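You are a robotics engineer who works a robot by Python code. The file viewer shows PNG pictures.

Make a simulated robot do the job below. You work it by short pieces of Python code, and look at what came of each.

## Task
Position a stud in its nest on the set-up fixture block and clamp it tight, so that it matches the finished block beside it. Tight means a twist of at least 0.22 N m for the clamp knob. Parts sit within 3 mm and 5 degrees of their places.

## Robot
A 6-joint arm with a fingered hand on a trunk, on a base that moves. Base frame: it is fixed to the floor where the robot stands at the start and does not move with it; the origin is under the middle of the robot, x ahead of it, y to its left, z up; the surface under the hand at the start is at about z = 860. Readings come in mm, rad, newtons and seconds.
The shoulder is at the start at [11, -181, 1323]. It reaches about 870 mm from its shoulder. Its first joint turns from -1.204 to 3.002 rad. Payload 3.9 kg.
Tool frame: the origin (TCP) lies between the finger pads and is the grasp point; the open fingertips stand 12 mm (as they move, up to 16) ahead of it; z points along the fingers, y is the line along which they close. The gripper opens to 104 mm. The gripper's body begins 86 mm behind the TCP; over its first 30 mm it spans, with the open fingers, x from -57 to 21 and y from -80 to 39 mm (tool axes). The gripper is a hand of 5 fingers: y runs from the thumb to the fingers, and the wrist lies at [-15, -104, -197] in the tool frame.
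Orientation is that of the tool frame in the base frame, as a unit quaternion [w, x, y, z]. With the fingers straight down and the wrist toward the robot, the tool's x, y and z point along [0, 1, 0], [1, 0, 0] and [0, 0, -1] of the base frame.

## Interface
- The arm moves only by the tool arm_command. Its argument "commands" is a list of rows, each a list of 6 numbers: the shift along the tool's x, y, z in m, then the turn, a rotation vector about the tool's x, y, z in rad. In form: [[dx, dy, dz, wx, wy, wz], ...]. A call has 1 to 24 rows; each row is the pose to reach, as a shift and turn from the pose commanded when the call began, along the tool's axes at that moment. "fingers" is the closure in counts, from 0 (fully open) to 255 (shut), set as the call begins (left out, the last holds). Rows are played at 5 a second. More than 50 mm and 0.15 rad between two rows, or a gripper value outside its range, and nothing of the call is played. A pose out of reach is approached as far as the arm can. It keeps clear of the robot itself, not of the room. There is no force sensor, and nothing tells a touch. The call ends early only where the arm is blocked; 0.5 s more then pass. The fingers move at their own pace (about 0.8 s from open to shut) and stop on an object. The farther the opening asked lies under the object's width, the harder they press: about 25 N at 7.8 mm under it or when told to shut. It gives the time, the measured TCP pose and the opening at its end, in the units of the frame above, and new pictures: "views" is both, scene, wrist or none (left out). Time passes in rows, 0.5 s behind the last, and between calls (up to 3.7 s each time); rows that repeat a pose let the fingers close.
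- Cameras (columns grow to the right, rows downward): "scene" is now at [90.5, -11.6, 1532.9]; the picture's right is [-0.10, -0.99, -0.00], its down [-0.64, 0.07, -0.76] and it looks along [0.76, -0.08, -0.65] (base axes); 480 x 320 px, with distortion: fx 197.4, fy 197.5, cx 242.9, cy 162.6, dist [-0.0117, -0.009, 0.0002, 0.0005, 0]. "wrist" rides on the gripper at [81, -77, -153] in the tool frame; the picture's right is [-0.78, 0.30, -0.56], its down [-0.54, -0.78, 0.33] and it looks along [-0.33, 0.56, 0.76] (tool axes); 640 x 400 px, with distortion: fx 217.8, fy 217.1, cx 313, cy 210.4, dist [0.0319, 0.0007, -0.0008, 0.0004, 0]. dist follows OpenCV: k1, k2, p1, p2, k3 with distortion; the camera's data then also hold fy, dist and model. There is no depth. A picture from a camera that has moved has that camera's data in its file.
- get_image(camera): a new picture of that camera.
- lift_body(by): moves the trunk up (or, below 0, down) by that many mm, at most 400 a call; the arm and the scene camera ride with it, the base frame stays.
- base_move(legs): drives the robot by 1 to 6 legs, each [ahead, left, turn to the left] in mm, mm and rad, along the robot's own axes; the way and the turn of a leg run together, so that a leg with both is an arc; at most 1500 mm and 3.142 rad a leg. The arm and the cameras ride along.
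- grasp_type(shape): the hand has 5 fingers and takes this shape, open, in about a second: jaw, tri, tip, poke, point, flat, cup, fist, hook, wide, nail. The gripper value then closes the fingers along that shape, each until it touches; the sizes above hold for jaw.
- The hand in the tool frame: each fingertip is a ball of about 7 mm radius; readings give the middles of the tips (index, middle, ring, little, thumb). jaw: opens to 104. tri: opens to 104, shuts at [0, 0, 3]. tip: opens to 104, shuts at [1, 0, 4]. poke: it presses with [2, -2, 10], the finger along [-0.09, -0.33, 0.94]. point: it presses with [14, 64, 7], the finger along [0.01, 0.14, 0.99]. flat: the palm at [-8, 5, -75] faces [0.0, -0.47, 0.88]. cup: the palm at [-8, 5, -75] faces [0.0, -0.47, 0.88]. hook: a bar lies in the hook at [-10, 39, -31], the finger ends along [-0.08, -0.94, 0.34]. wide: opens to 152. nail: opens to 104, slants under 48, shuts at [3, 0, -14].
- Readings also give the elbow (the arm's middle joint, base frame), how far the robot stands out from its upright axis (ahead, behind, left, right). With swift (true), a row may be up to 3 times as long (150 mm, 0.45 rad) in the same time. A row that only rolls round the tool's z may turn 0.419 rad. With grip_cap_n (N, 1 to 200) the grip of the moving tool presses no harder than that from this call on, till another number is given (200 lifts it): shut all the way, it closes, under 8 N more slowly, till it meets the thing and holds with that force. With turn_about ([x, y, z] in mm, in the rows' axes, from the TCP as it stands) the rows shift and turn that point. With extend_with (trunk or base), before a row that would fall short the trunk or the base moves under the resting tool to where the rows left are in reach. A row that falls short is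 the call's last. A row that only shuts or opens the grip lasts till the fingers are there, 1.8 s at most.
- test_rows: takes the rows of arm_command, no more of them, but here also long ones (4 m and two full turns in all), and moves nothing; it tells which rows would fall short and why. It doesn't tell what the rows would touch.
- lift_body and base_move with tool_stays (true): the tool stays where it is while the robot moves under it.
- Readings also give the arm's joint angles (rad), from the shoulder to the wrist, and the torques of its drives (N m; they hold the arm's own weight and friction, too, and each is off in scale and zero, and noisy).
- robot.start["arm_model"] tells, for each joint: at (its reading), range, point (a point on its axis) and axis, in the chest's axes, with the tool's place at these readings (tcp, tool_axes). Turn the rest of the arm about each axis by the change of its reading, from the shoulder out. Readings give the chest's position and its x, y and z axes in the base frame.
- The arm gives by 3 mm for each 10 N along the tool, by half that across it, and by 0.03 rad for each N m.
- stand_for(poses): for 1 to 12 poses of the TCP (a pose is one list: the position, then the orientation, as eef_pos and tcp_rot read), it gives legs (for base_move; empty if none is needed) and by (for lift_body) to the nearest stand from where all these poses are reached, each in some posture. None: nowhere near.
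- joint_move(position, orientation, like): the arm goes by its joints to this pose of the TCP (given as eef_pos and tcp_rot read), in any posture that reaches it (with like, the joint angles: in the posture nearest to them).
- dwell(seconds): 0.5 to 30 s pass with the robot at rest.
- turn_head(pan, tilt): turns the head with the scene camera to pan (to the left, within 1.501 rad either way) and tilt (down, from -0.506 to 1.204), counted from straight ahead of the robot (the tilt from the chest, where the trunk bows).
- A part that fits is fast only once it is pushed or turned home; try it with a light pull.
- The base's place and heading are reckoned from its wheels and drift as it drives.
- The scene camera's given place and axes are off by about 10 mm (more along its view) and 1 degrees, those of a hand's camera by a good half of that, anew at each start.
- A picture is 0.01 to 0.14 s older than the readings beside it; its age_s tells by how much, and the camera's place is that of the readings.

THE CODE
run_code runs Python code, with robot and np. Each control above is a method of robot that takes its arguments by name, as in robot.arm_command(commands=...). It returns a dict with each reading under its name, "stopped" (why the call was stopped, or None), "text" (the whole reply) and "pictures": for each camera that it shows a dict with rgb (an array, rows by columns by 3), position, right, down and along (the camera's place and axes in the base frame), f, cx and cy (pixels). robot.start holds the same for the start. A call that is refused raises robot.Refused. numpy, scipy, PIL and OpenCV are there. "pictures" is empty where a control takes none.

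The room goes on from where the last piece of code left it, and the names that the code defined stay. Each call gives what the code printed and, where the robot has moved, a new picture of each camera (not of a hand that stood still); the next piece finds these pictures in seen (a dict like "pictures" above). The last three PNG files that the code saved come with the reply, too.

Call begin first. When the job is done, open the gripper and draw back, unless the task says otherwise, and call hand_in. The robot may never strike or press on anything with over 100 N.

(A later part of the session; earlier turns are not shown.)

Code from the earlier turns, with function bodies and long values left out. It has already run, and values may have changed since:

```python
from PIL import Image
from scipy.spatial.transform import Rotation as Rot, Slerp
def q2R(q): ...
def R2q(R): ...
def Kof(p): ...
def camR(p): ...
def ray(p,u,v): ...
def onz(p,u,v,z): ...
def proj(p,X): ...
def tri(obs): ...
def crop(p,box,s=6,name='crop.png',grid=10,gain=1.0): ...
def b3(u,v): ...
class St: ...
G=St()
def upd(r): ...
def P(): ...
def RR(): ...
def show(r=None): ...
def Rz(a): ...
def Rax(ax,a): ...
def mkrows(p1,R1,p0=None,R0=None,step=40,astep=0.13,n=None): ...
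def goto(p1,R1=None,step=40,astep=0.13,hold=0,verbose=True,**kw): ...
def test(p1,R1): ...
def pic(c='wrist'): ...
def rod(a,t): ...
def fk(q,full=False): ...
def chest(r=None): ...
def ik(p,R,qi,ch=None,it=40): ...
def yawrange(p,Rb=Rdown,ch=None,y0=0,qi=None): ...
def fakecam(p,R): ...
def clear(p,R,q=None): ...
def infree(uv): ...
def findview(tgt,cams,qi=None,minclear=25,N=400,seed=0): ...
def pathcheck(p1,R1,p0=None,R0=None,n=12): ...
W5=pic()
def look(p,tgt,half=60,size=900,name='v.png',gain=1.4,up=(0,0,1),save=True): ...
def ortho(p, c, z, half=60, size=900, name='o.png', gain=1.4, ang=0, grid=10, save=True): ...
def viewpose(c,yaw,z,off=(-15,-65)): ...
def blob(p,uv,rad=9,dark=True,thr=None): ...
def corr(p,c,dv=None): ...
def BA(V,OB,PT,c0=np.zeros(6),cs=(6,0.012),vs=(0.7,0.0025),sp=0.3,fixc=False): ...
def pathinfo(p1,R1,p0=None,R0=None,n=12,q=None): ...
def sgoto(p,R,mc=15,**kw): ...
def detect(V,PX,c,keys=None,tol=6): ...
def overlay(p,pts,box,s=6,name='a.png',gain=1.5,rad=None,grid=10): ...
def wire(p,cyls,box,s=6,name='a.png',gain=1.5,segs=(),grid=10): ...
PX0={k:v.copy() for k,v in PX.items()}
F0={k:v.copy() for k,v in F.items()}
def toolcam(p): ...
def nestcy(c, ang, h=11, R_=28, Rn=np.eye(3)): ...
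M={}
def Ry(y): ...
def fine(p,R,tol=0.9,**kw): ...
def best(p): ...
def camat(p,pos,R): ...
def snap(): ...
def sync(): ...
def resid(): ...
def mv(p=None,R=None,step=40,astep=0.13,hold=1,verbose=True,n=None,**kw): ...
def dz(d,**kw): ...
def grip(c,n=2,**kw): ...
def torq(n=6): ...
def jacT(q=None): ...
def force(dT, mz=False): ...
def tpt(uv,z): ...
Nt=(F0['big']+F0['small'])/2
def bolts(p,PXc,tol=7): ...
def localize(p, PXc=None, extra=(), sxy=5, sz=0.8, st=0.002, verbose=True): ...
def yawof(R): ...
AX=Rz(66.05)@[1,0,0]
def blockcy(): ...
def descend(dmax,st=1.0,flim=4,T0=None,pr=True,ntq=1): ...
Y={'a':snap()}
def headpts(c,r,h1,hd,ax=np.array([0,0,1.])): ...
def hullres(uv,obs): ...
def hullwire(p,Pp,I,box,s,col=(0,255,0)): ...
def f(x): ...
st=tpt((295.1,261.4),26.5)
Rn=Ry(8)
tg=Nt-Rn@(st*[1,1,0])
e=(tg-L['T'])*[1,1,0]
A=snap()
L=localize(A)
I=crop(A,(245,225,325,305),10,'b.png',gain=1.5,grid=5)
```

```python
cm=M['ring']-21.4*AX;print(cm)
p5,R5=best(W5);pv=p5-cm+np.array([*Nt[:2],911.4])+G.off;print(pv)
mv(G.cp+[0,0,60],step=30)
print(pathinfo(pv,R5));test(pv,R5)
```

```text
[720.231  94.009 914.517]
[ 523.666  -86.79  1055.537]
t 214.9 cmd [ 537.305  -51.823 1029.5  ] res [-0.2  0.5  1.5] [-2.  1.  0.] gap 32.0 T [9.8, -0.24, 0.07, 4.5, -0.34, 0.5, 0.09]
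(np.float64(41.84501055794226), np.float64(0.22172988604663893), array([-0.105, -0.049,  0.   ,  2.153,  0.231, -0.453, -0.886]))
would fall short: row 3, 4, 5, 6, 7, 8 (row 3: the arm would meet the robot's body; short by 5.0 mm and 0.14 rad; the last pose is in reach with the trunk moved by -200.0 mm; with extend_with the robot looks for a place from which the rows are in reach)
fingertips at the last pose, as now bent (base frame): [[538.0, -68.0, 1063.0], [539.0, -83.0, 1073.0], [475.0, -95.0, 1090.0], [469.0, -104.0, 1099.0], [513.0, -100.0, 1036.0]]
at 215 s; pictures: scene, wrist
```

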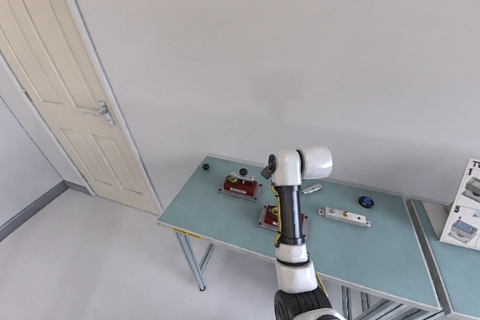

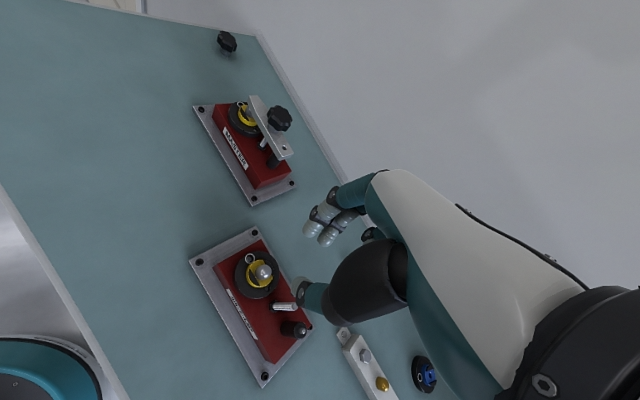

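```python
r=upd(robot.grasp_type(shape='poke'));print(r['fingertips'],r['finger_gap'],resid())
ft=np.array(r['fingertips'][0]);pk=np.array([2,-2,10.])
tg=Nt-Rn@(ft*[1,1,0])
mv([*(tg+G.off)[:2],965],Rn,step=20)
A=snap();L=localize(A);print(G.last['fingertips'],'err',tg-L['T'])
overlay(L,[L['T']+L['TR']@ft],(255,200,355,310),8,'a.png',rad=7)
```

```text
[[2.1, 7.4, 4.8], [-9.3, -4.0, -44.8], [-25.3, -6.7, -53.2], [-37.6, -9.1, -56.2], [10.4, -0.1, -38.7]] 0.0 (array([-0.3,  0.4,  1.3]), array([-2.,  1.,  0.]))
t 217.8 cmd [529.301 -53.799 965.   ] res [-0.3  0.5  0.1] [-2.  1.  0.] gap 0.0 T [9.2, -0.33, 0.32, 5.52, -0.54, 0.59, 0.07]
loc ['f1', 'f3', 'f4', 's1', 's2', 's4'] T [529.554 -55.466 965.007] yaw 7.95 dx [ 0.138 -0.65   0.02 ] [ 0.018  0.408 -1.201] rms 0.1
[[1.9, 0.5, 3.3], [-8.8, -4.2, -47.5], [-24.7, -7.0, -55.2], [-36.8, -9.2, -61.4], [6.6, -3.5, -40.7]] err [ -0.453  -0.233 -56.15 ]
at 218 s; pictures: scene, wrist, a.png
```

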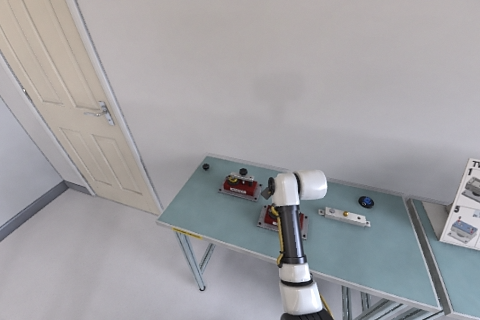

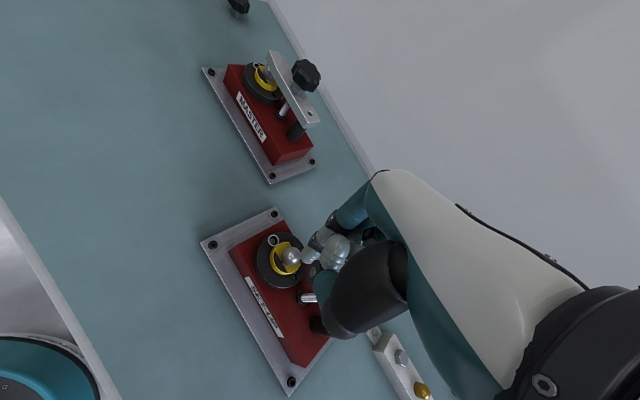

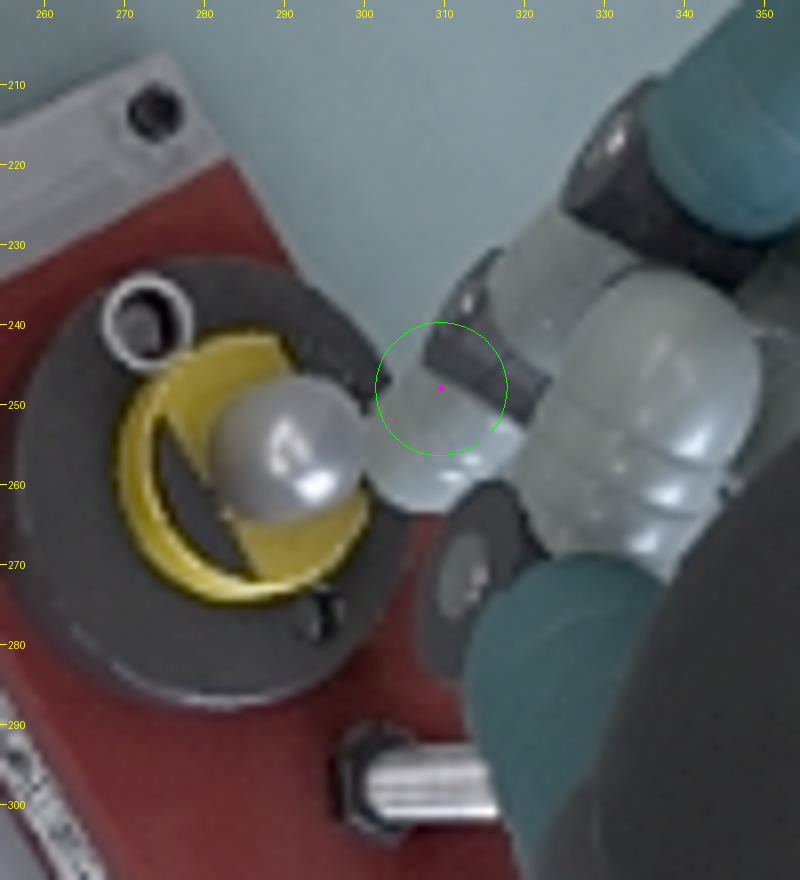

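```python
ft=np.array([1.9,0.5,3.3]);tg=Nt-Rn@(ft*[1,1,0])
mv([*(tg+G.off)[:2],953],Rn,step=6)
A=snap();L=localize(A);T0=torq(3);print(G.last['fingertips'])
descend(14,1.0,6,T0)
A2=snap();L2=localize(A2);print(G.last['fingertips'])
mv([*(tg+G.off)[:2],953],Rn,step=6)
A3=snap();L3=localize(A3)
Image.fromarray(np.hstack([np.array(crop(a,(265,225,325,295),9,'b.png',gain=1.5,grid=5)) for a in (A,A2,A3)])).save('a.png')
```

```text
t 218.8 cmd [536.106 -52.641 953.   ] res [-0.1  0.7  0. ] [-2.  1.  0.] gap 0.0 T [8.32, -0.66, 0.03, 5.03, -0.54, 0.62, 0.06]
loc ['f1', 'f3', 'f4', 's1', 's2'] T [535.767 -53.806 954.03 ] yaw 7.94 dx [-0.016 -0.323  0.253] [ 0.202 -0.087 -0.792] rms 0.12
[[1.9, 0.5, 3.3], [-8.8, -4.2, -47.5], [-24.7, -7.0, -55.2], [-36.8, -9.2, -61.4], [6.6, -3.5, -40.7]]
952.0 [-0.3  1.5  1.8] [-0.2  0.   0.5] 0.0
951.0 [0.9 2.  0.9] [-0.4  0.2  0.5] 0.0
950.0 [-1.3  0.9  0.2] [-0.1  0.1  0. ] 0.0
949.0 [-0.4  0.9  0.3] [-0.   0.2 -0. ] 0.0
948.0 [-0.3  1.   0.7] [-0.9  0.1  1.2] 0.0
947.0 [-0.8  1.4 -0.6] [-0.3  0.2  0.3] 0.0
946.0 [-0.7  1.2  1.1] [-0.6  0.2  0.9] 0.0
945.0 [-0.   0.3  0.6] [ 0.4 -0.   0.5] 0.0
944.0 [-0.1  0.4  1.5] [-0.8  0.4  3.1] 0.0
943.0 [-0.2  0.2  2.5] [-0.1  0.3  3.5] 0.0
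942.0 [0.1 0.2 3.4] [0.7 0.1 3.8] 0.0
941.0 [1.4 1.5 5. ] [ 1.9 -0.1  5.2] 0.0
940.0 [1.4 1.5 4.9] [ 2.8 -0.2  5. ] 0.0
939.0 [2.6 1.6 6.5] [3.9 0.7 6.6] 0.0
loc ['f1', 'f3', 'f4', 's1', 's2'] T [538.428 -53.14  945.315] yaw 7.83 dx [-0.359 -0.041  0.32 ] [ 0.53  -0.287 -1.257] rms 0.06
[[2.2, -1.2, 3.1], [-8.8, -4.2, -47.5], [-24.7, -7.0, -55.2], [-36.8, -9.2, -61.4], [6.1, -2.6, -40.7]]
t 234.5 cmd [536.106 -52.641 953.   ] res [-0.   0.6  2. ] [ 1.  2. -1.] gap 0.0 T [9.11, -1.18, 0.3, 5.34, -0.53, 0.48, 0.12]
loc ['f1', 'f3', 'f4', 's1', 's2'] T [535.733 -54.274 954.36 ] yaw 7.93 dx [-0.131 -0.412 -0.102] [-0.264  0.374 -1.534] rms 0.12
at 234 s; pictures: scene, wrist, b.png, a.png
```

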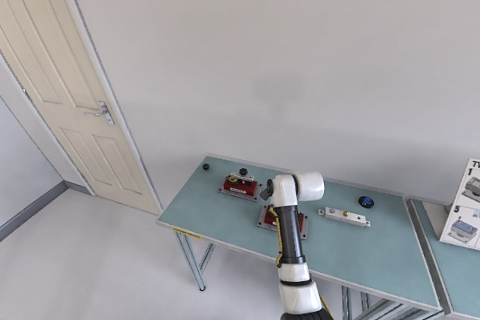

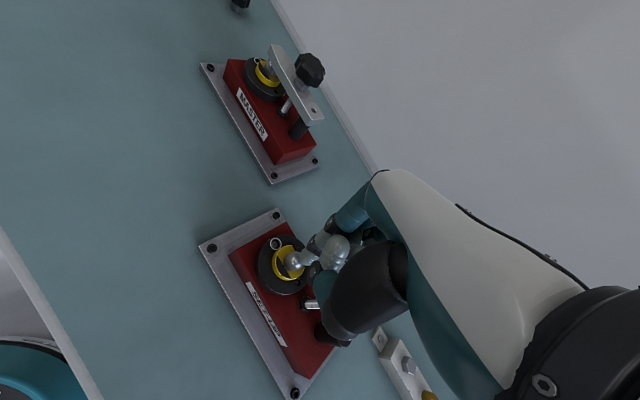

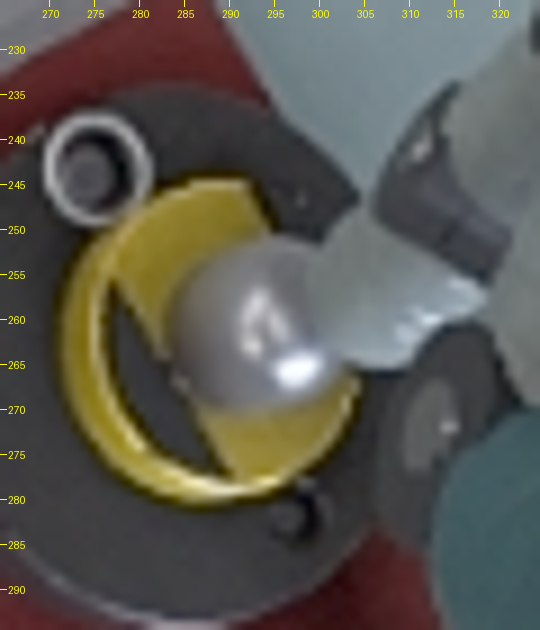

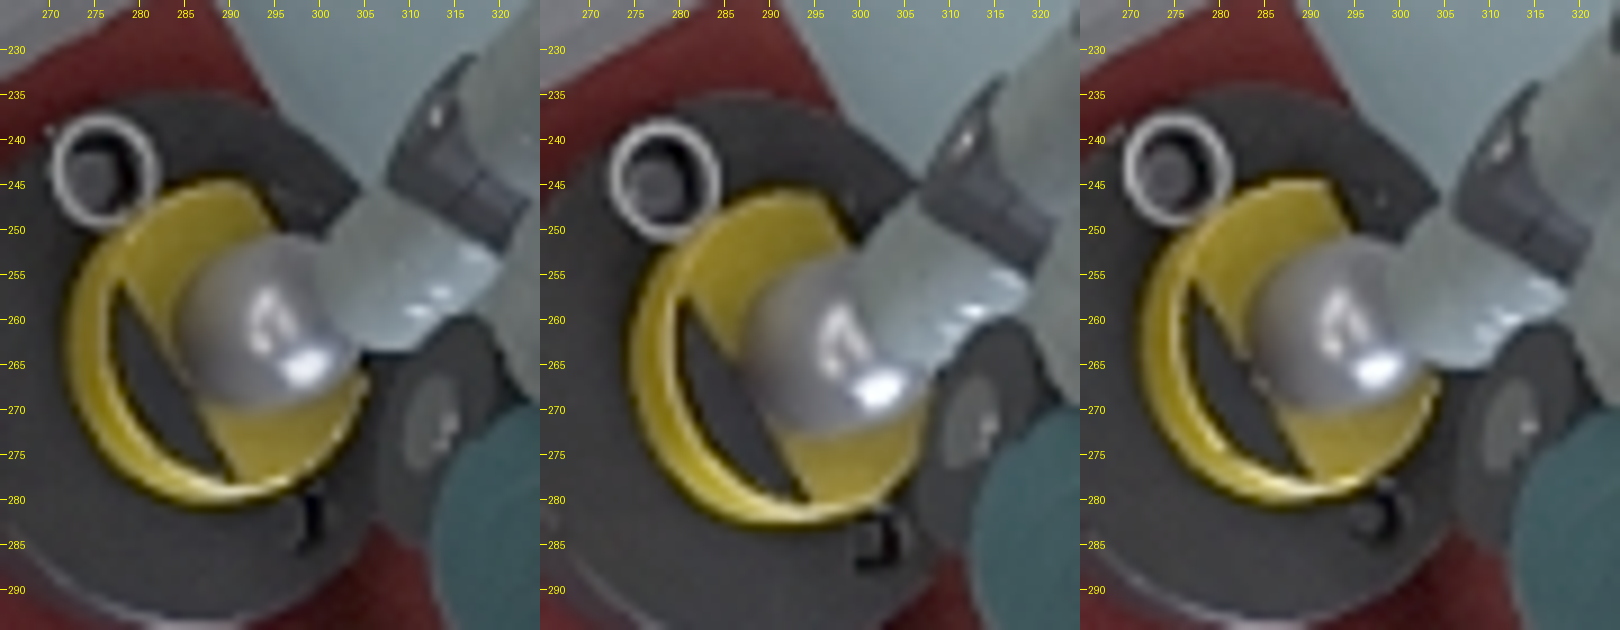

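```python
mv(G.cp+[0,0,60],step=25)
r=upd(robot.grasp_type(shape='tri'))
ortho(Y['a'],[665,-245],871,70,name='c.png')
p,R=viewpose([668,-245],0,950,(-15,-45));print(pathinfo(p+[0,0,50],R),pathinfo(p,R))
mv(p+[0,0,55],R,step=35,fingers=120);mv(p,R,step=25)
Z={'a':snap()}
p,R=viewpose([668,-245],40,940,(10,-45));print(pathinfo(p,R))
mv(p,R,step=25);Z['b']=snap()
ortho(Z['a'],[665,-245],871,70,name='a.png');ortho(Z['b'],[665,-245],871,70,name='b.png')
```

```text
t 235.8 cmd [ 536.106  -52.641 1013.   ] res [0.1 2.3 1.7] [ 1.  2. -1.] gap 0.0 T [10.8, -0.88, 0.33, 4.61, -0.5, 0.57, 0.1]
(np.float64(15.729999999999905), np.float64(0.36251322128648855), array([ 0.846,  0.39 ,  0.   ,  1.013,  0.396, -1.25 , -0.203])) (np.float64(5.533321199996365), np.float64(0.36380706449760275), array([ 0.821,  0.371,  0.   ,  0.9  ,  0.401, -1.117, -0.242]))
t 239.1 cmd [ 653. -290. 1005.] res [-0.5  2.2  3.3] [-4. -1. -0.] gap 55.9 T [12.75, 6.0, 0.42, 5.58, -0.65, 0.55, 0.16]
t 240.2 cmd [ 653. -290.  950.] res [-0.2  2.   2. ] [-4. -1. -0.] gap 55.9 T [12.53, 6.66, 0.02, 5.16, -0.58, 0.59, 0.09]
(np.float64(-19.229449950240678), -9, array([ 1.029,  0.352,  0.   ,  0.618,  0.7  , -1.361, -1.074]))
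clock: 241.5
eef_pos: [676.8, -282.4, 945.8]
tcp_rot: [0.001, 0.596, 0.803, -0.001]
finger_gap: 55.9
shape: tri
fingertips: [[8.2, 35.0, 3.5], [-8.4, 35.6, 3.8], [-24.7, -6.9, -55.3], [-37.6, -8.8, -62.1], [0.3, -35.0, 3.8]]
joint angles: [1.164, 0.363, 0.0, 0.314, 0.574, -0.993, -0.775]
joint torques: [13.63, 3.71, 0.18, 5.71, -0.36, 0.42, 0.15]
elbow: [316.9, -166.8, 1227.0]
out of reach, approached as far as the arm can: row 3 (row 3: the arm is stretched; short by 5.0 mm and 0.052 rad)
joints allow a turn about the tool's z of: [1.396, 0.0]
trunk travel left (down, up): [-422.0, 35.0]
robot x, y, heading: [7.0, 126.2, 0.011]
stands out: [735.0, 305.0, 290.0, 512.0]
chest position: [-20.6, 121.9, 1318.7]
chest axes: [[0.9999, 0.0113, -0.0059], [-0.0113, 0.9999, 0.0033], [0.006, -0.0032, 1.0]]
head pan, tilt: [-0.101, 0.696]
Traceback (most recent call last):
  File "code62", line 9, in <module>
    mv(p,R,step=25);Z['b']=snap()
    ~~^^^^^^^^^^^^^
  File "code35", line 26, in mv
    print(r['text']);sync();raise RuntimeError('stopped/short')
                            ^^^^^^^^^^^^^^^^^^^^^^^^^^^^^^^^^^^
RuntimeError: stopped/short
at 242 s; pictures: scene, wrist, c.png
```

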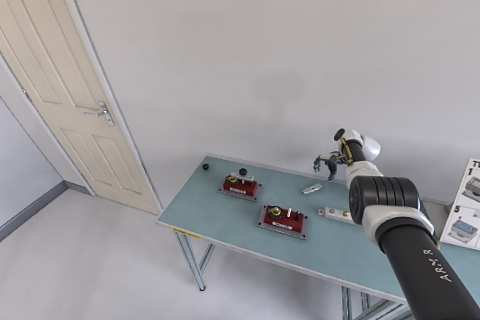

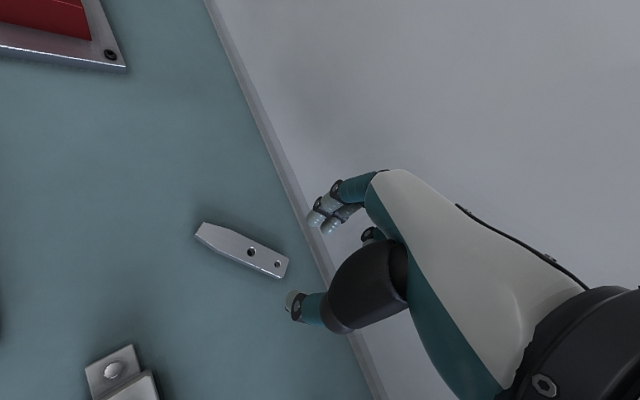

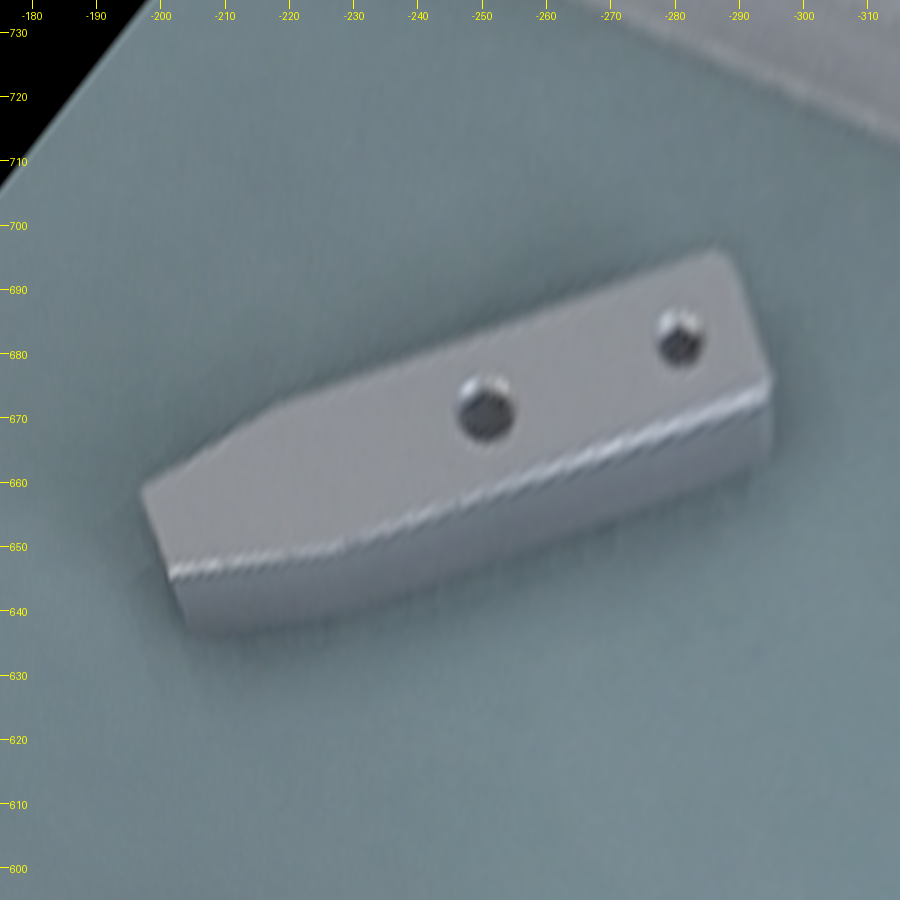

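```python
Z['b']=snap()
ortho(Z['a'],[668,-248],871,60,name='a.png');ortho(Z['b'],[668,-248],871,60,name='b.png')
qs=np.array([0.3,0.4,0,1.7,0.3,-1.5,0.1])
def yr(p,ch,y0=0):
    lim=[]
    for sg in (1,-1):
        q=qs.copy();last=None
        for y in range(0,170,10):
            q,ok,m=ik(p,Ry(y0+sg*y),q,ch)
            if not ok or m<0.06 or q[1]<-0.08 or q[3]<0.5 or q[5]>-0.5:break
            last=y0+sg*y
        lim.append(last)
    return lim[::-1]
for tz in (0,-80):
  for rx in (420,470,520):
    print(tz,rx,[(ry,yr([rx,ry,968],(np.array([-27,0,1320+tz]),np.eye(3)))) for ry in (-280,-330,-380,-430)])
```

```text
0 420 [(-280, [-40, 90]), (-330, [-80, 90]), (-380, [-80, 90]), (-430, [-90, 90])]
0 470 [(-280, [-40, 80]), (-330, [-90, 80]), (-380, [-90, 80]), (-430, [-100, 80])]
0 520 [(-280, [-50, 80]), (-330, [-100, 80]), (-380, [-110, 90]), (-430, [-140, 80])]
-80 420 [(-280, [-40, 80]), (-330, [-40, 80]), (-380, [None, None]), (-430, [None, None])]
-80 470 [(-280, [-40, 70]), (-330, [-70, 80]), (-380, [-70, 70]), (-430, [-70, 70])]
-80 520 [(-280, [-50, 70]), (-330, [-80, 70]), (-380, [-80, 70]), (-430, [-90, 70])]
at 242 s; pictures: a.png, b.png
```

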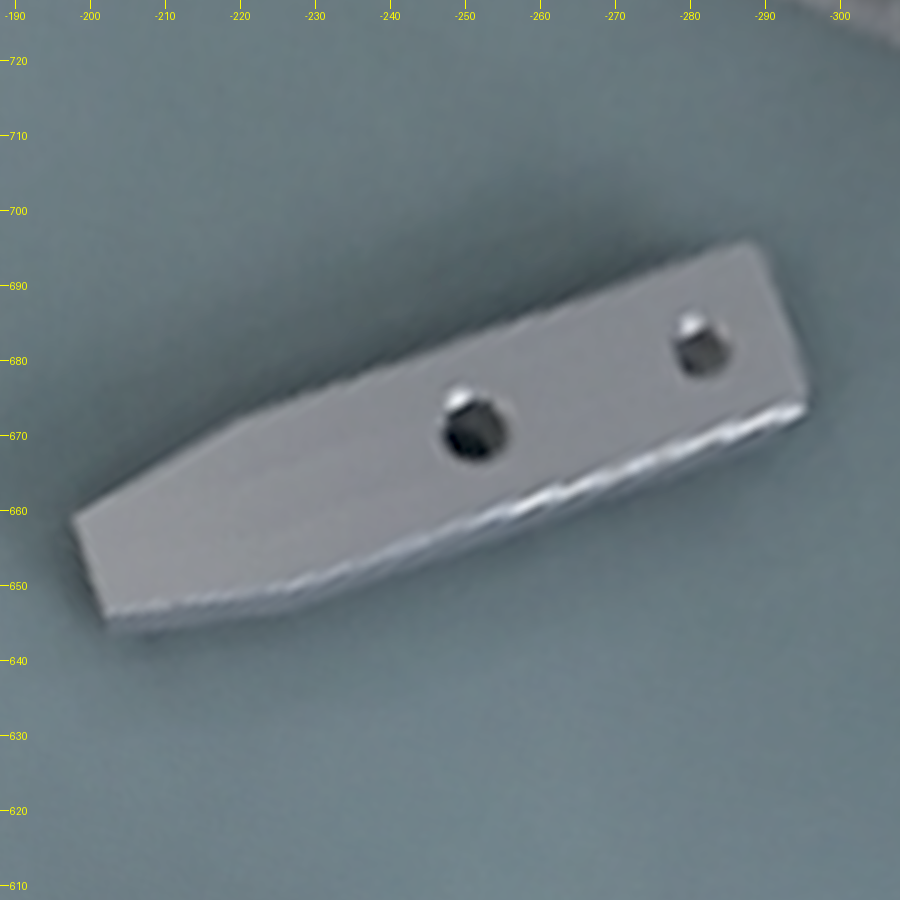

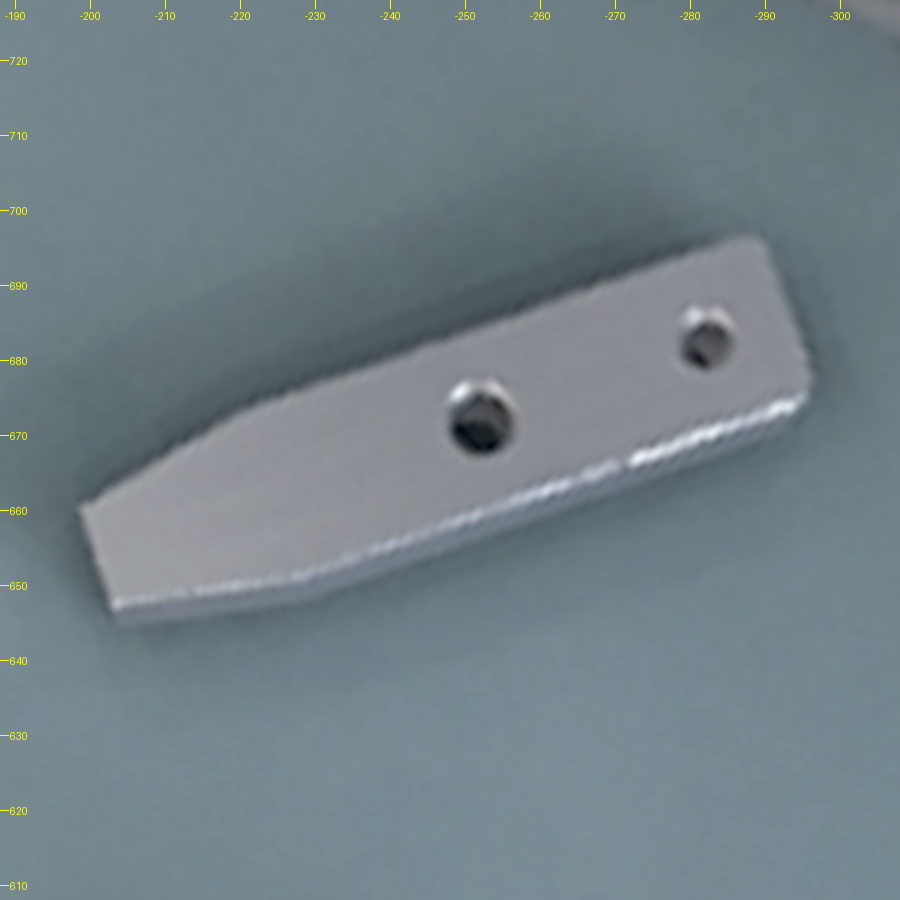

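```python
_mv=mv
def mv(p=None,R=None,**kw):
    p_=G.cp if p is None else np.array(p,float);R_=G.cR if R is None else R
    if np.linalg.norm(p_-G.cp)>12 or Rot.from_matrix(R_@G.cR.T).magnitude()>0.1:
        cl,m,q=pathinfo(p_,R_,G.cp,G.cR)
        if m<0.02: raise RuntimeError(f'not feasible {m} {q}')
    return _mv(p,R,**kw)
mv([630,-250,1090],Ry(15),step=30)
r=upd(robot.lift_body(by=-120));print(r['text']);sync()
Sp=np.array([671.5,-251.6]);sa=np.degrees(np.arctan2(-251.6+281.8,671.5-682.5));print(sa)
Rs=Ry(sa-90);gp=Sp+3*np.array([np.cos(np.radians(sa)),np.sin(np.radians(sa))])
print(pathinfo([*gp,872],Rs))
```

```text
t 243.7 cmd [ 630. -250. 1090.] res [-3.9  4.2  1.4] [ 3. -2.  2.] gap 55.9 T [12.92, 6.36, -0.26, 4.91, -0.31, 0.49, 0.06]
clock: 245.8
eef_pos: [627.1, -248.6, 972.8]
tcp_rot: [0.001, 0.608, 0.794, 0.0]
finger_gap: 55.9
shape: tri
fingertips: [[8.2, 35.0, 3.5], [-8.4, 35.6, 3.8], [-24.7, -6.9, -55.3], [-37.6, -8.8, -62.1], [0.3, -35.0, 3.8]]
joint angles: [0.876, 0.457, 0.0, 1.428, 0.597, -1.632, -0.26]
joint torques: [11.7, 6.12, -0.16, 4.69, -0.42, 0.59, 0.1]
elbow: [271.7, -198.0, 1015.0]
trunk travel left (down, up): [-302.0, 155.0]
robot x, y, heading: [7.1, 126.2, 0.011]
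stands out: [686.0, 305.0, 290.0, 464.0]
chest position: [-4.1, 123.9, 1197.1]
chest axes: [[0.9977, 0.0115, -0.0664], [-0.0113, 0.9999, 0.003], [0.0665, -0.0023, 0.9978]]
head pan, tilt: [-0.101, 0.696]
110.01356679522013
(np.float64(-2.0), np.float64(0.40975403269994093), array([ 0.946,  0.373,  0.   ,  0.979,  0.577, -1.329, -0.541]))
at 246 s; pictures: scene, wrist
```

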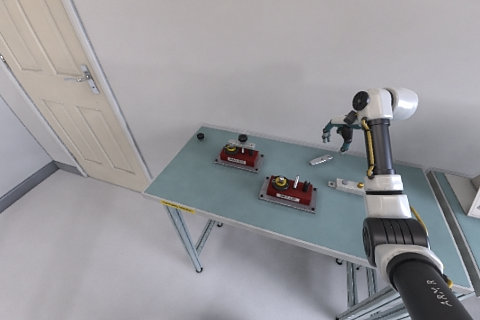

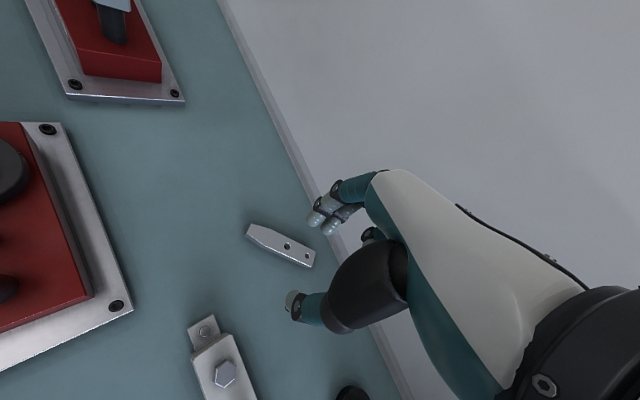

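```python
gp=Sp+3.5*np.array([np.cos(np.radians(sa)),np.sin(np.radians(sa))])
mv([*gp,940],Rs,step=25,fingers=150)
mv([*gp,892],step=15)
A=snap()
def strapseg(c,u,z):
    # c: big hole centre on the top face, u: toward the nose, z: up
    v=np.cross(z,u);o=[(-44,-12),(30,-12),(55,-6.8),(55,6.8),(30,12),(-44,12),(-44,-12)]
    return [[c+a*u+b*v for a,b in o]],[(c,4.5,z),(c-32.1*u,3.5,z)]
sg,cy=strapseg(np.array([*Sp,871.3]),Rz(sa)@[1,0,0],np.array([0,0,1.]))
wire(A,cy,(235,200,365,300),8,'a.png',segs=sg,grid=5)
```

```text
t 247.0 cmd [ 670.302 -248.311  940.   ] res [ 0.1  0.6 -0.4] [ 2. -1. -1.] gap 43.1 T [13.34, 5.82, 0.14, 5.28, -0.22, 0.54, 0.19]
t 248.1 cmd [ 670.302 -248.311  892.   ] res [-0.8 -0.5 -1. ] [ 2. -1. -1.] gap 43.4 T [13.0, 6.13, 0.1, 5.79, -0.22, 0.51, 0.13]
at 248 s; pictures: scene, wrist, a.png
```

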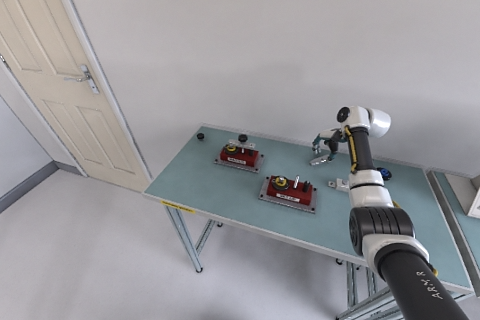

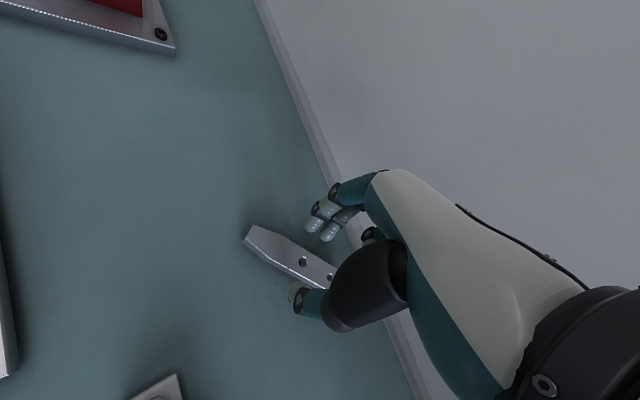

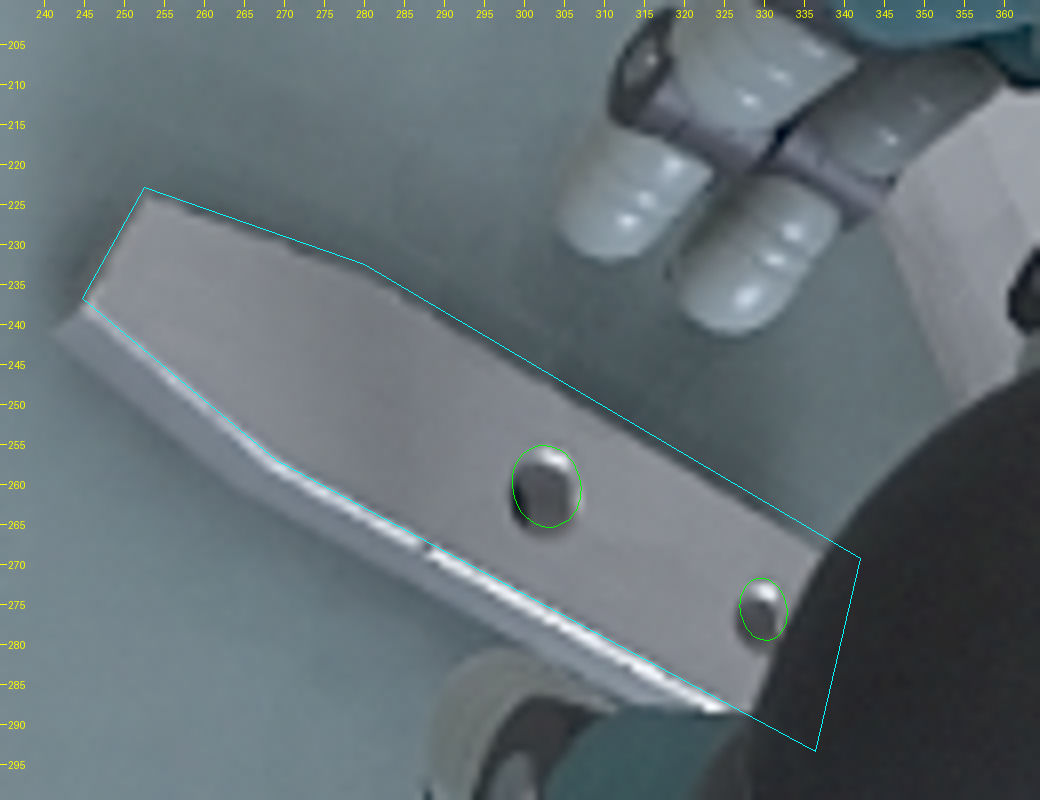

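```python
mv(G.cp+[-0.4,0,-15],step=7)
T0=torq(3);descend(7,1.0,1.8,T0,ntq=2)
dz(0.8)
As0=snap()
grip(255,n=6,grip_cap_n=15)
As1=snap()
dz(16,step=6);dz(34,step=12)
As2=snap();print(G.last['fingertips'])
crop(As1,(240,205,350,290),9,'a.png',gain=1.4,grid=5);crop(As2,(240,205,350,290),9,'b.png',gain=1.4,grid=5)
```

```text
t 249.2 cmd [ 669.902 -248.311  877.   ] res [ 0.4 -0.7 -1. ] [ 2. -1. -1.] gap 43.4 T [12.55, 5.64, 0.45, 5.9, -0.3, 0.51, 0.09]
876.0 [0.2 0.6 0.1] [-0.5  0.3  0.5] 43.4
875.0 [ 0.8  0.  -1. ] [ 0.2  0.3 -0.5] 43.4
874.0 [-0.5  0.1 -2.2] [-0.6  0.2  0.3] 43.4
873.0 [-1.9  0.6 -0.9] [0.1 0.5 0.4] 43.2
872.0 [-1.4  0.5  0.6] [-0.5  0.6  1.7] 41.3
t 256.6 cmd [ 669.902 -248.311  872.8  ] res [-0.8 -1.2 -0.5] [ 0.  0. -1.] gap 43.9 T [12.49, 6.27, -0.08, 5.66, -0.28, 0.52, 0.09]
grip 15.3 [8.6, 12.4, 4.3] [-9.7, 13.9, 3.0] [0.3, -20.0, 2.0] res [-0.4  0.8  0.2] [ 0.  0. -1.] T [12.71, 5.4, 0.23, 4.64, -0.18, 0.69, 0.08]
t 259.6 cmd [ 669.902 -248.311  888.8  ] res [-0.9  0.9 -2.5] [ 2. -1. -1.] gap 14.7 T [12.7, 6.27, 0.26, 5.92, -0.25, 0.48, 0.17]
t 260.7 cmd [ 669.902 -248.311  922.8  ] res [ 0.9  1.  -1.7] [ 2. -1. -1.] gap 14.7 T [13.4, 6.01, -0.07, 5.54, -0.27, 0.53, 0.07]
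[[8.3, 11.8, 4.2], [-8.4, 13.9, 4.5], [-24.7, -4.1, -65.2], [-37.4, -5.7, -70.4], [0.3, -20.0, 2.0]]
at 261 s; pictures: scene, wrist, a.png, b.png
```

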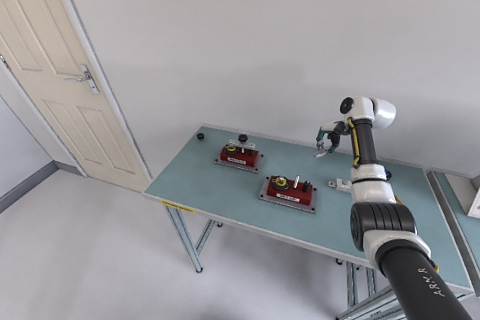

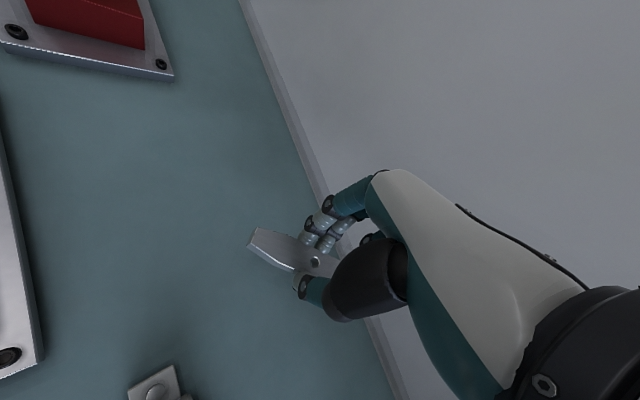

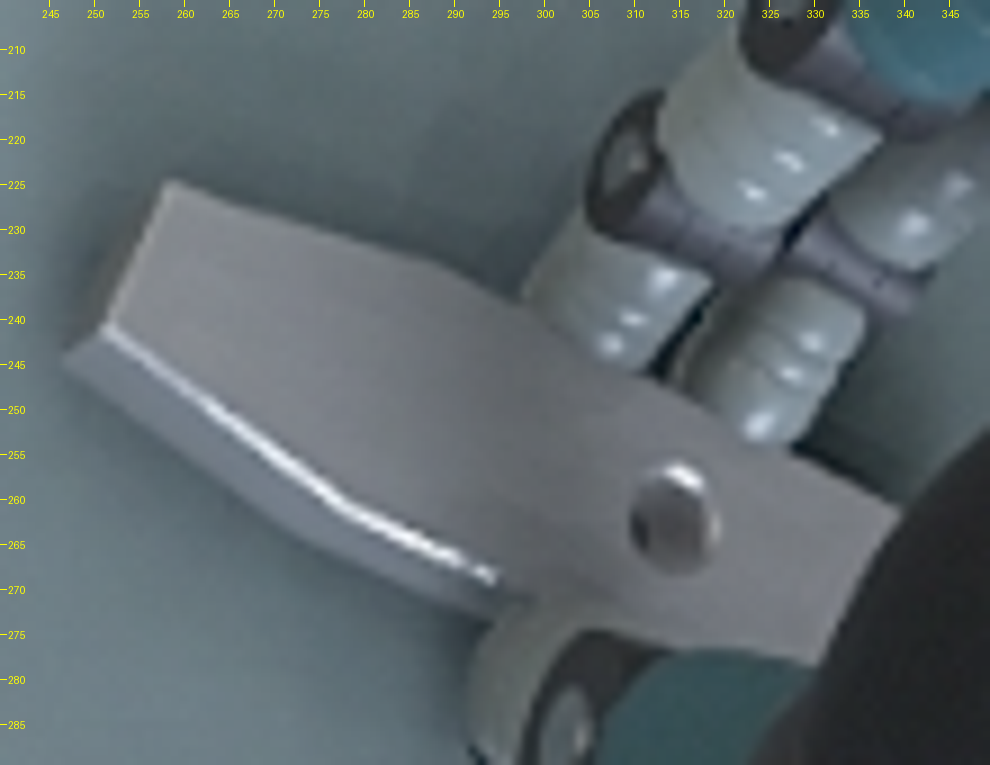

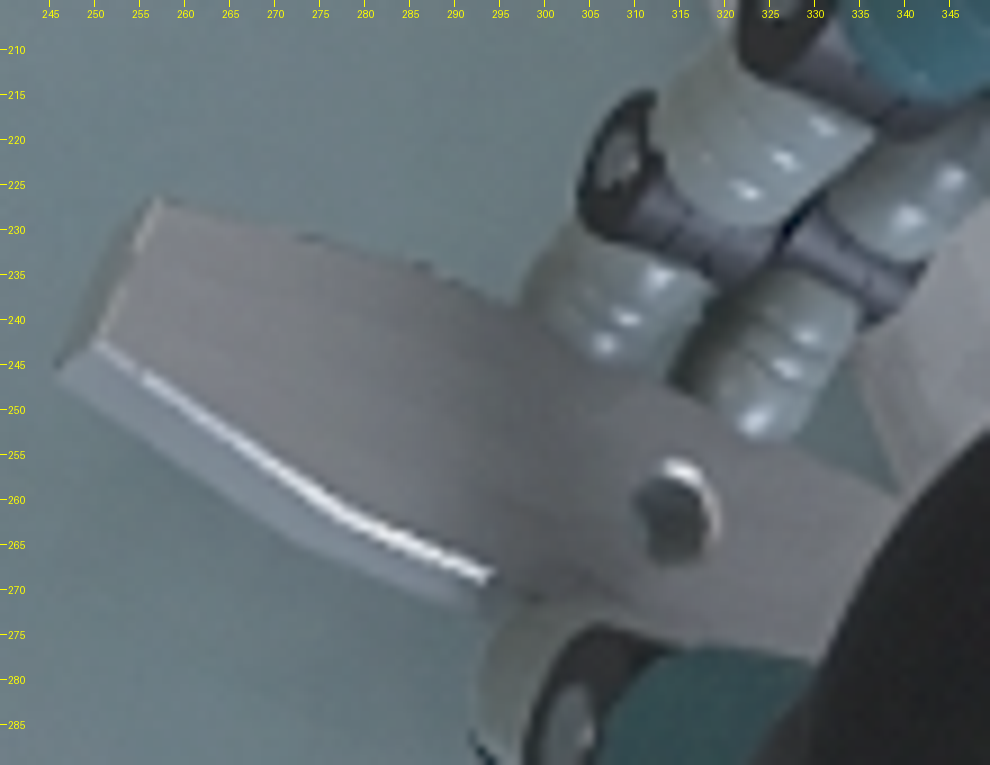

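```python
mv([650,-245,990],step=20)
mv([545,-260,1000],Ry(0),step=20,astep=0.08)
r=upd(robot.lift_body(by=125));print(r['eef_pos'],r['stopped'],r['finger_gap'])
r=upd(robot.base_move(legs=[[10,150,0]]));print(r['text']);sync()
A=snap();crop(A,(240,205,350,290),9,'a.png',gain=1.4,grid=5)
```

```text
t 261.8 cmd [ 650. -245.  990.] res [-1.8  0.9 -2. ] [-1. -4. -1.] gap 14.7 T [13.67, 5.41, 0.35, 4.54, -0.26, 0.51, 0.14]
t 263.7 cmd [ 545. -260. 1000.] res [-1.3 -0.4 -0.4] [-0.  3.  3.] gap 14.5 T [10.16, 9.06, -0.3, 3.76, -0.69, 0.53, 0.04]
[544.7, -261.6, 1122.2] None 14.5
clock: 268.0
eef_pos: [553.7, -109.1, 1123.3]
tcp_rot: [-0.001, 0.706, 0.709, 0.001]
finger_gap: 14.5
shape: tri
fingertips: [[8.3, 11.8, 4.2], [-8.2, 14.3, 2.2], [-24.7, -4.1, -65.2], [-37.4, -5.7, -70.4], [0.3, -20.0, 2.0]]
joint angles: [0.62, 0.586, 0.0, 1.796, 0.586, -1.73, 0.131]
joint torques: [10.59, 8.88, 0.05, 4.09, -0.59, 0.66, 0.14]
elbow: [212.7, -83.7, 1114.4]
trunk travel left (down, up): [-427.0, 30.0]
robot x, y, heading: [12.9, 278.5, 0.016]
stands out: [588.0, 299.0, 284.0, 457.0]
chest position: [-13.7, 271.8, 1324.4]
chest axes: [[0.9999, 0.0127, -0.0042], [-0.0127, 0.9999, 0.0033], [0.0042, -0.0033, 1.0]]
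head pan, tilt: [-0.101, 0.696]
at 268 s; pictures: scene, wrist, a.png
```

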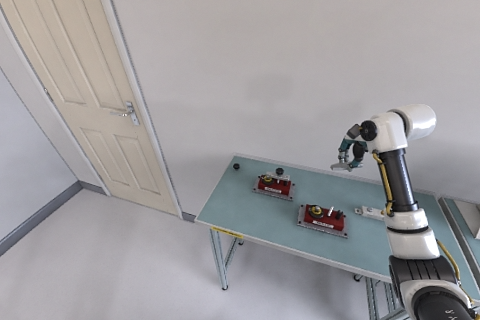

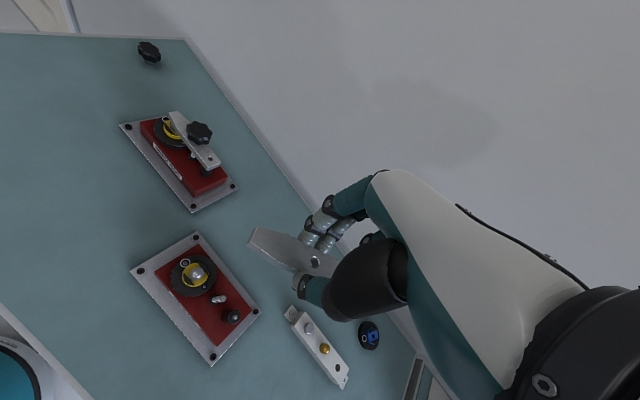

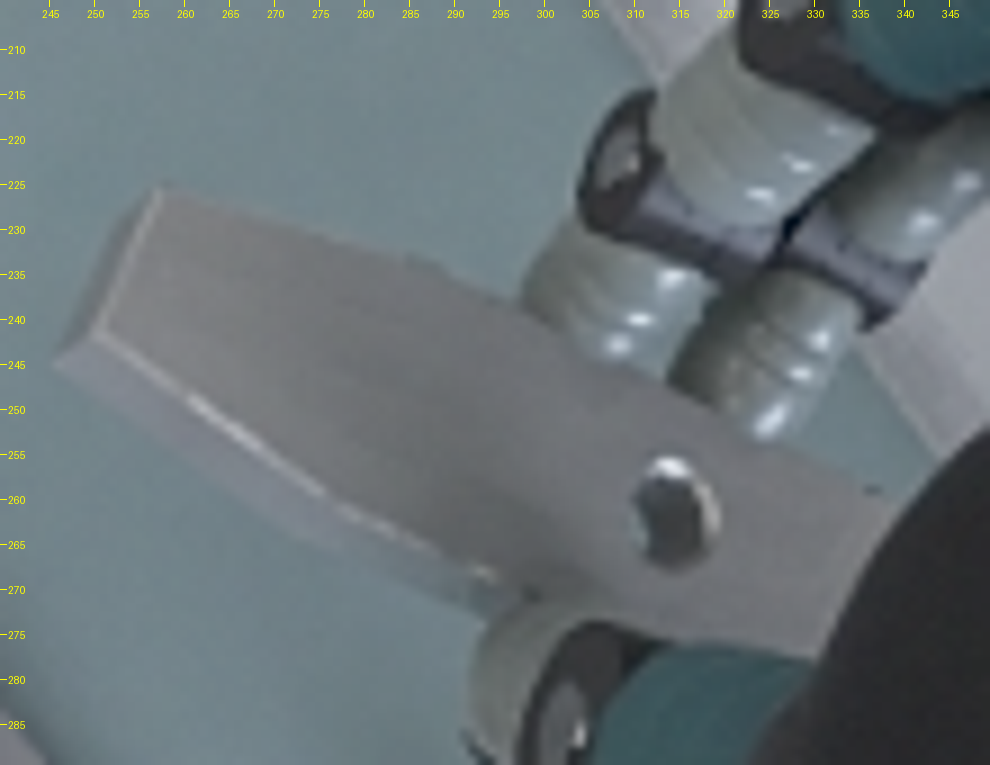

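```python
print(As1['T'],As0['T'])
def strappose(n1,n2,h,z=1.0):
    a,b,c=tpt(n1,z),tpt(n2,z),tpt(h,z);d=(a+b)/2-c
    print('hole',c,'len',np.linalg.norm(d).round(2),'w',np.linalg.norm(a-b).round(2),'ang',np.degrees(np.arctan2(d[0],d[1])).round(2));return c,np.degrees(np.arctan2(d[0],d[1]))
strappose((258.3,224.7),(251.0,241.2),(314.4,262.0))
hc,an=strappose((257.2,225.6),(250.2,241.8),(314.4,261.6))
for n,b in bolts(A,PX0).items(): print(n,onz(A,*b,PX0[n][2])-PX0[n])
L=localize(A)
Rn=Ry(66.05-an);tg=F0['post']-Rn@(hc*[1,1,0])
G.off=(A['T']-L['T'])*[1,1,0];print(G.off,tg)
mv([*(tg+G.off)[:2],1020],Rn,step=20,astep=0.08)
A=snap();L=localize(A);G.off=(A['T']-L['T'])*[1,1,0]
mv([*(tg+G.off)[:2],980],Rn,step=12)
A=snap();L=localize(A);print('err',tg-L['T'])
u=L['TR']@[np.sin(np.radians(an)),np.cos(np.radians(an)),0]
sg,cy=strapseg(L['T']+L['TR']@hc,u,-L['TR'][:,2])
wire(L,cy+blockcy(),(235,205,365,305),8,'a.png',segs=sg,grid=5)
```

```text
[ 669.363 -248.419  872.321] [ 669.819 -249.289  871.881]
hole [-4.207 -3.111  1.   ] len 54.63 w 13.84 ang 93.58
hole [-4.095 -2.806  1.   ] len 54.95 w 13.44 ang 94.78
f1 [1.779 1.57  0.   ]
f3 [2.112 1.093 0.   ]
f4 [1.75  0.842 0.   ]
s1 [ 1.692  0.6   -0.   ]
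s2 [1.637 0.387 0.   ]
s3 [ 1.71   0.059 -0.   ]
s4 [ 1.439 -0.046  0.   ]
loc ['f1', 'f3', 'f4', 's1', 's2', 's3', 's4'] T [ 552.564 -109.75  1123.207] yaw 0.11 dx [-1.322  1.537 -0.903] [-0.581  0.387 -2.276] rms 0.1
[1.522 0.363 0.   ] [521.842 -92.176 955.367]
t 269.8 cmd [ 523.364  -91.813 1020.   ] res [-0.2  0.6 -1.4] [-5.  1. -1.] gap 14.5 T [9.7, 6.51, 0.51, 5.16, -0.93, 0.48, 0.09]
loc ['f3', 'f4', 's1', 's2', 's4'] T [ 522.107  -91.807 1019.638] yaw -28.73 dx [-0.019 -0.59   0.115] [ 0.125 -0.267  1.653] rms 0.06
t 271.2 cmd [523.383 -91.222 980.   ] res [-0.3  1.9 -2.2] [-4.  2. -3.] gap 14.7 T [8.38, 7.08, 0.29, 5.43, -0.8, 0.62, 0.13]
loc ['f3', 'f4', 's1', 's2', 's3', 's4'] T [521.48  -91.251 979.716] yaw -28.95 dx [-0.504  0.439  1.248] [-0.884  0.953 -0.69 ] rms 0.45
err [  0.362  -0.925 -24.35 ]
at 271 s; pictures: scene, wrist, a.png
```

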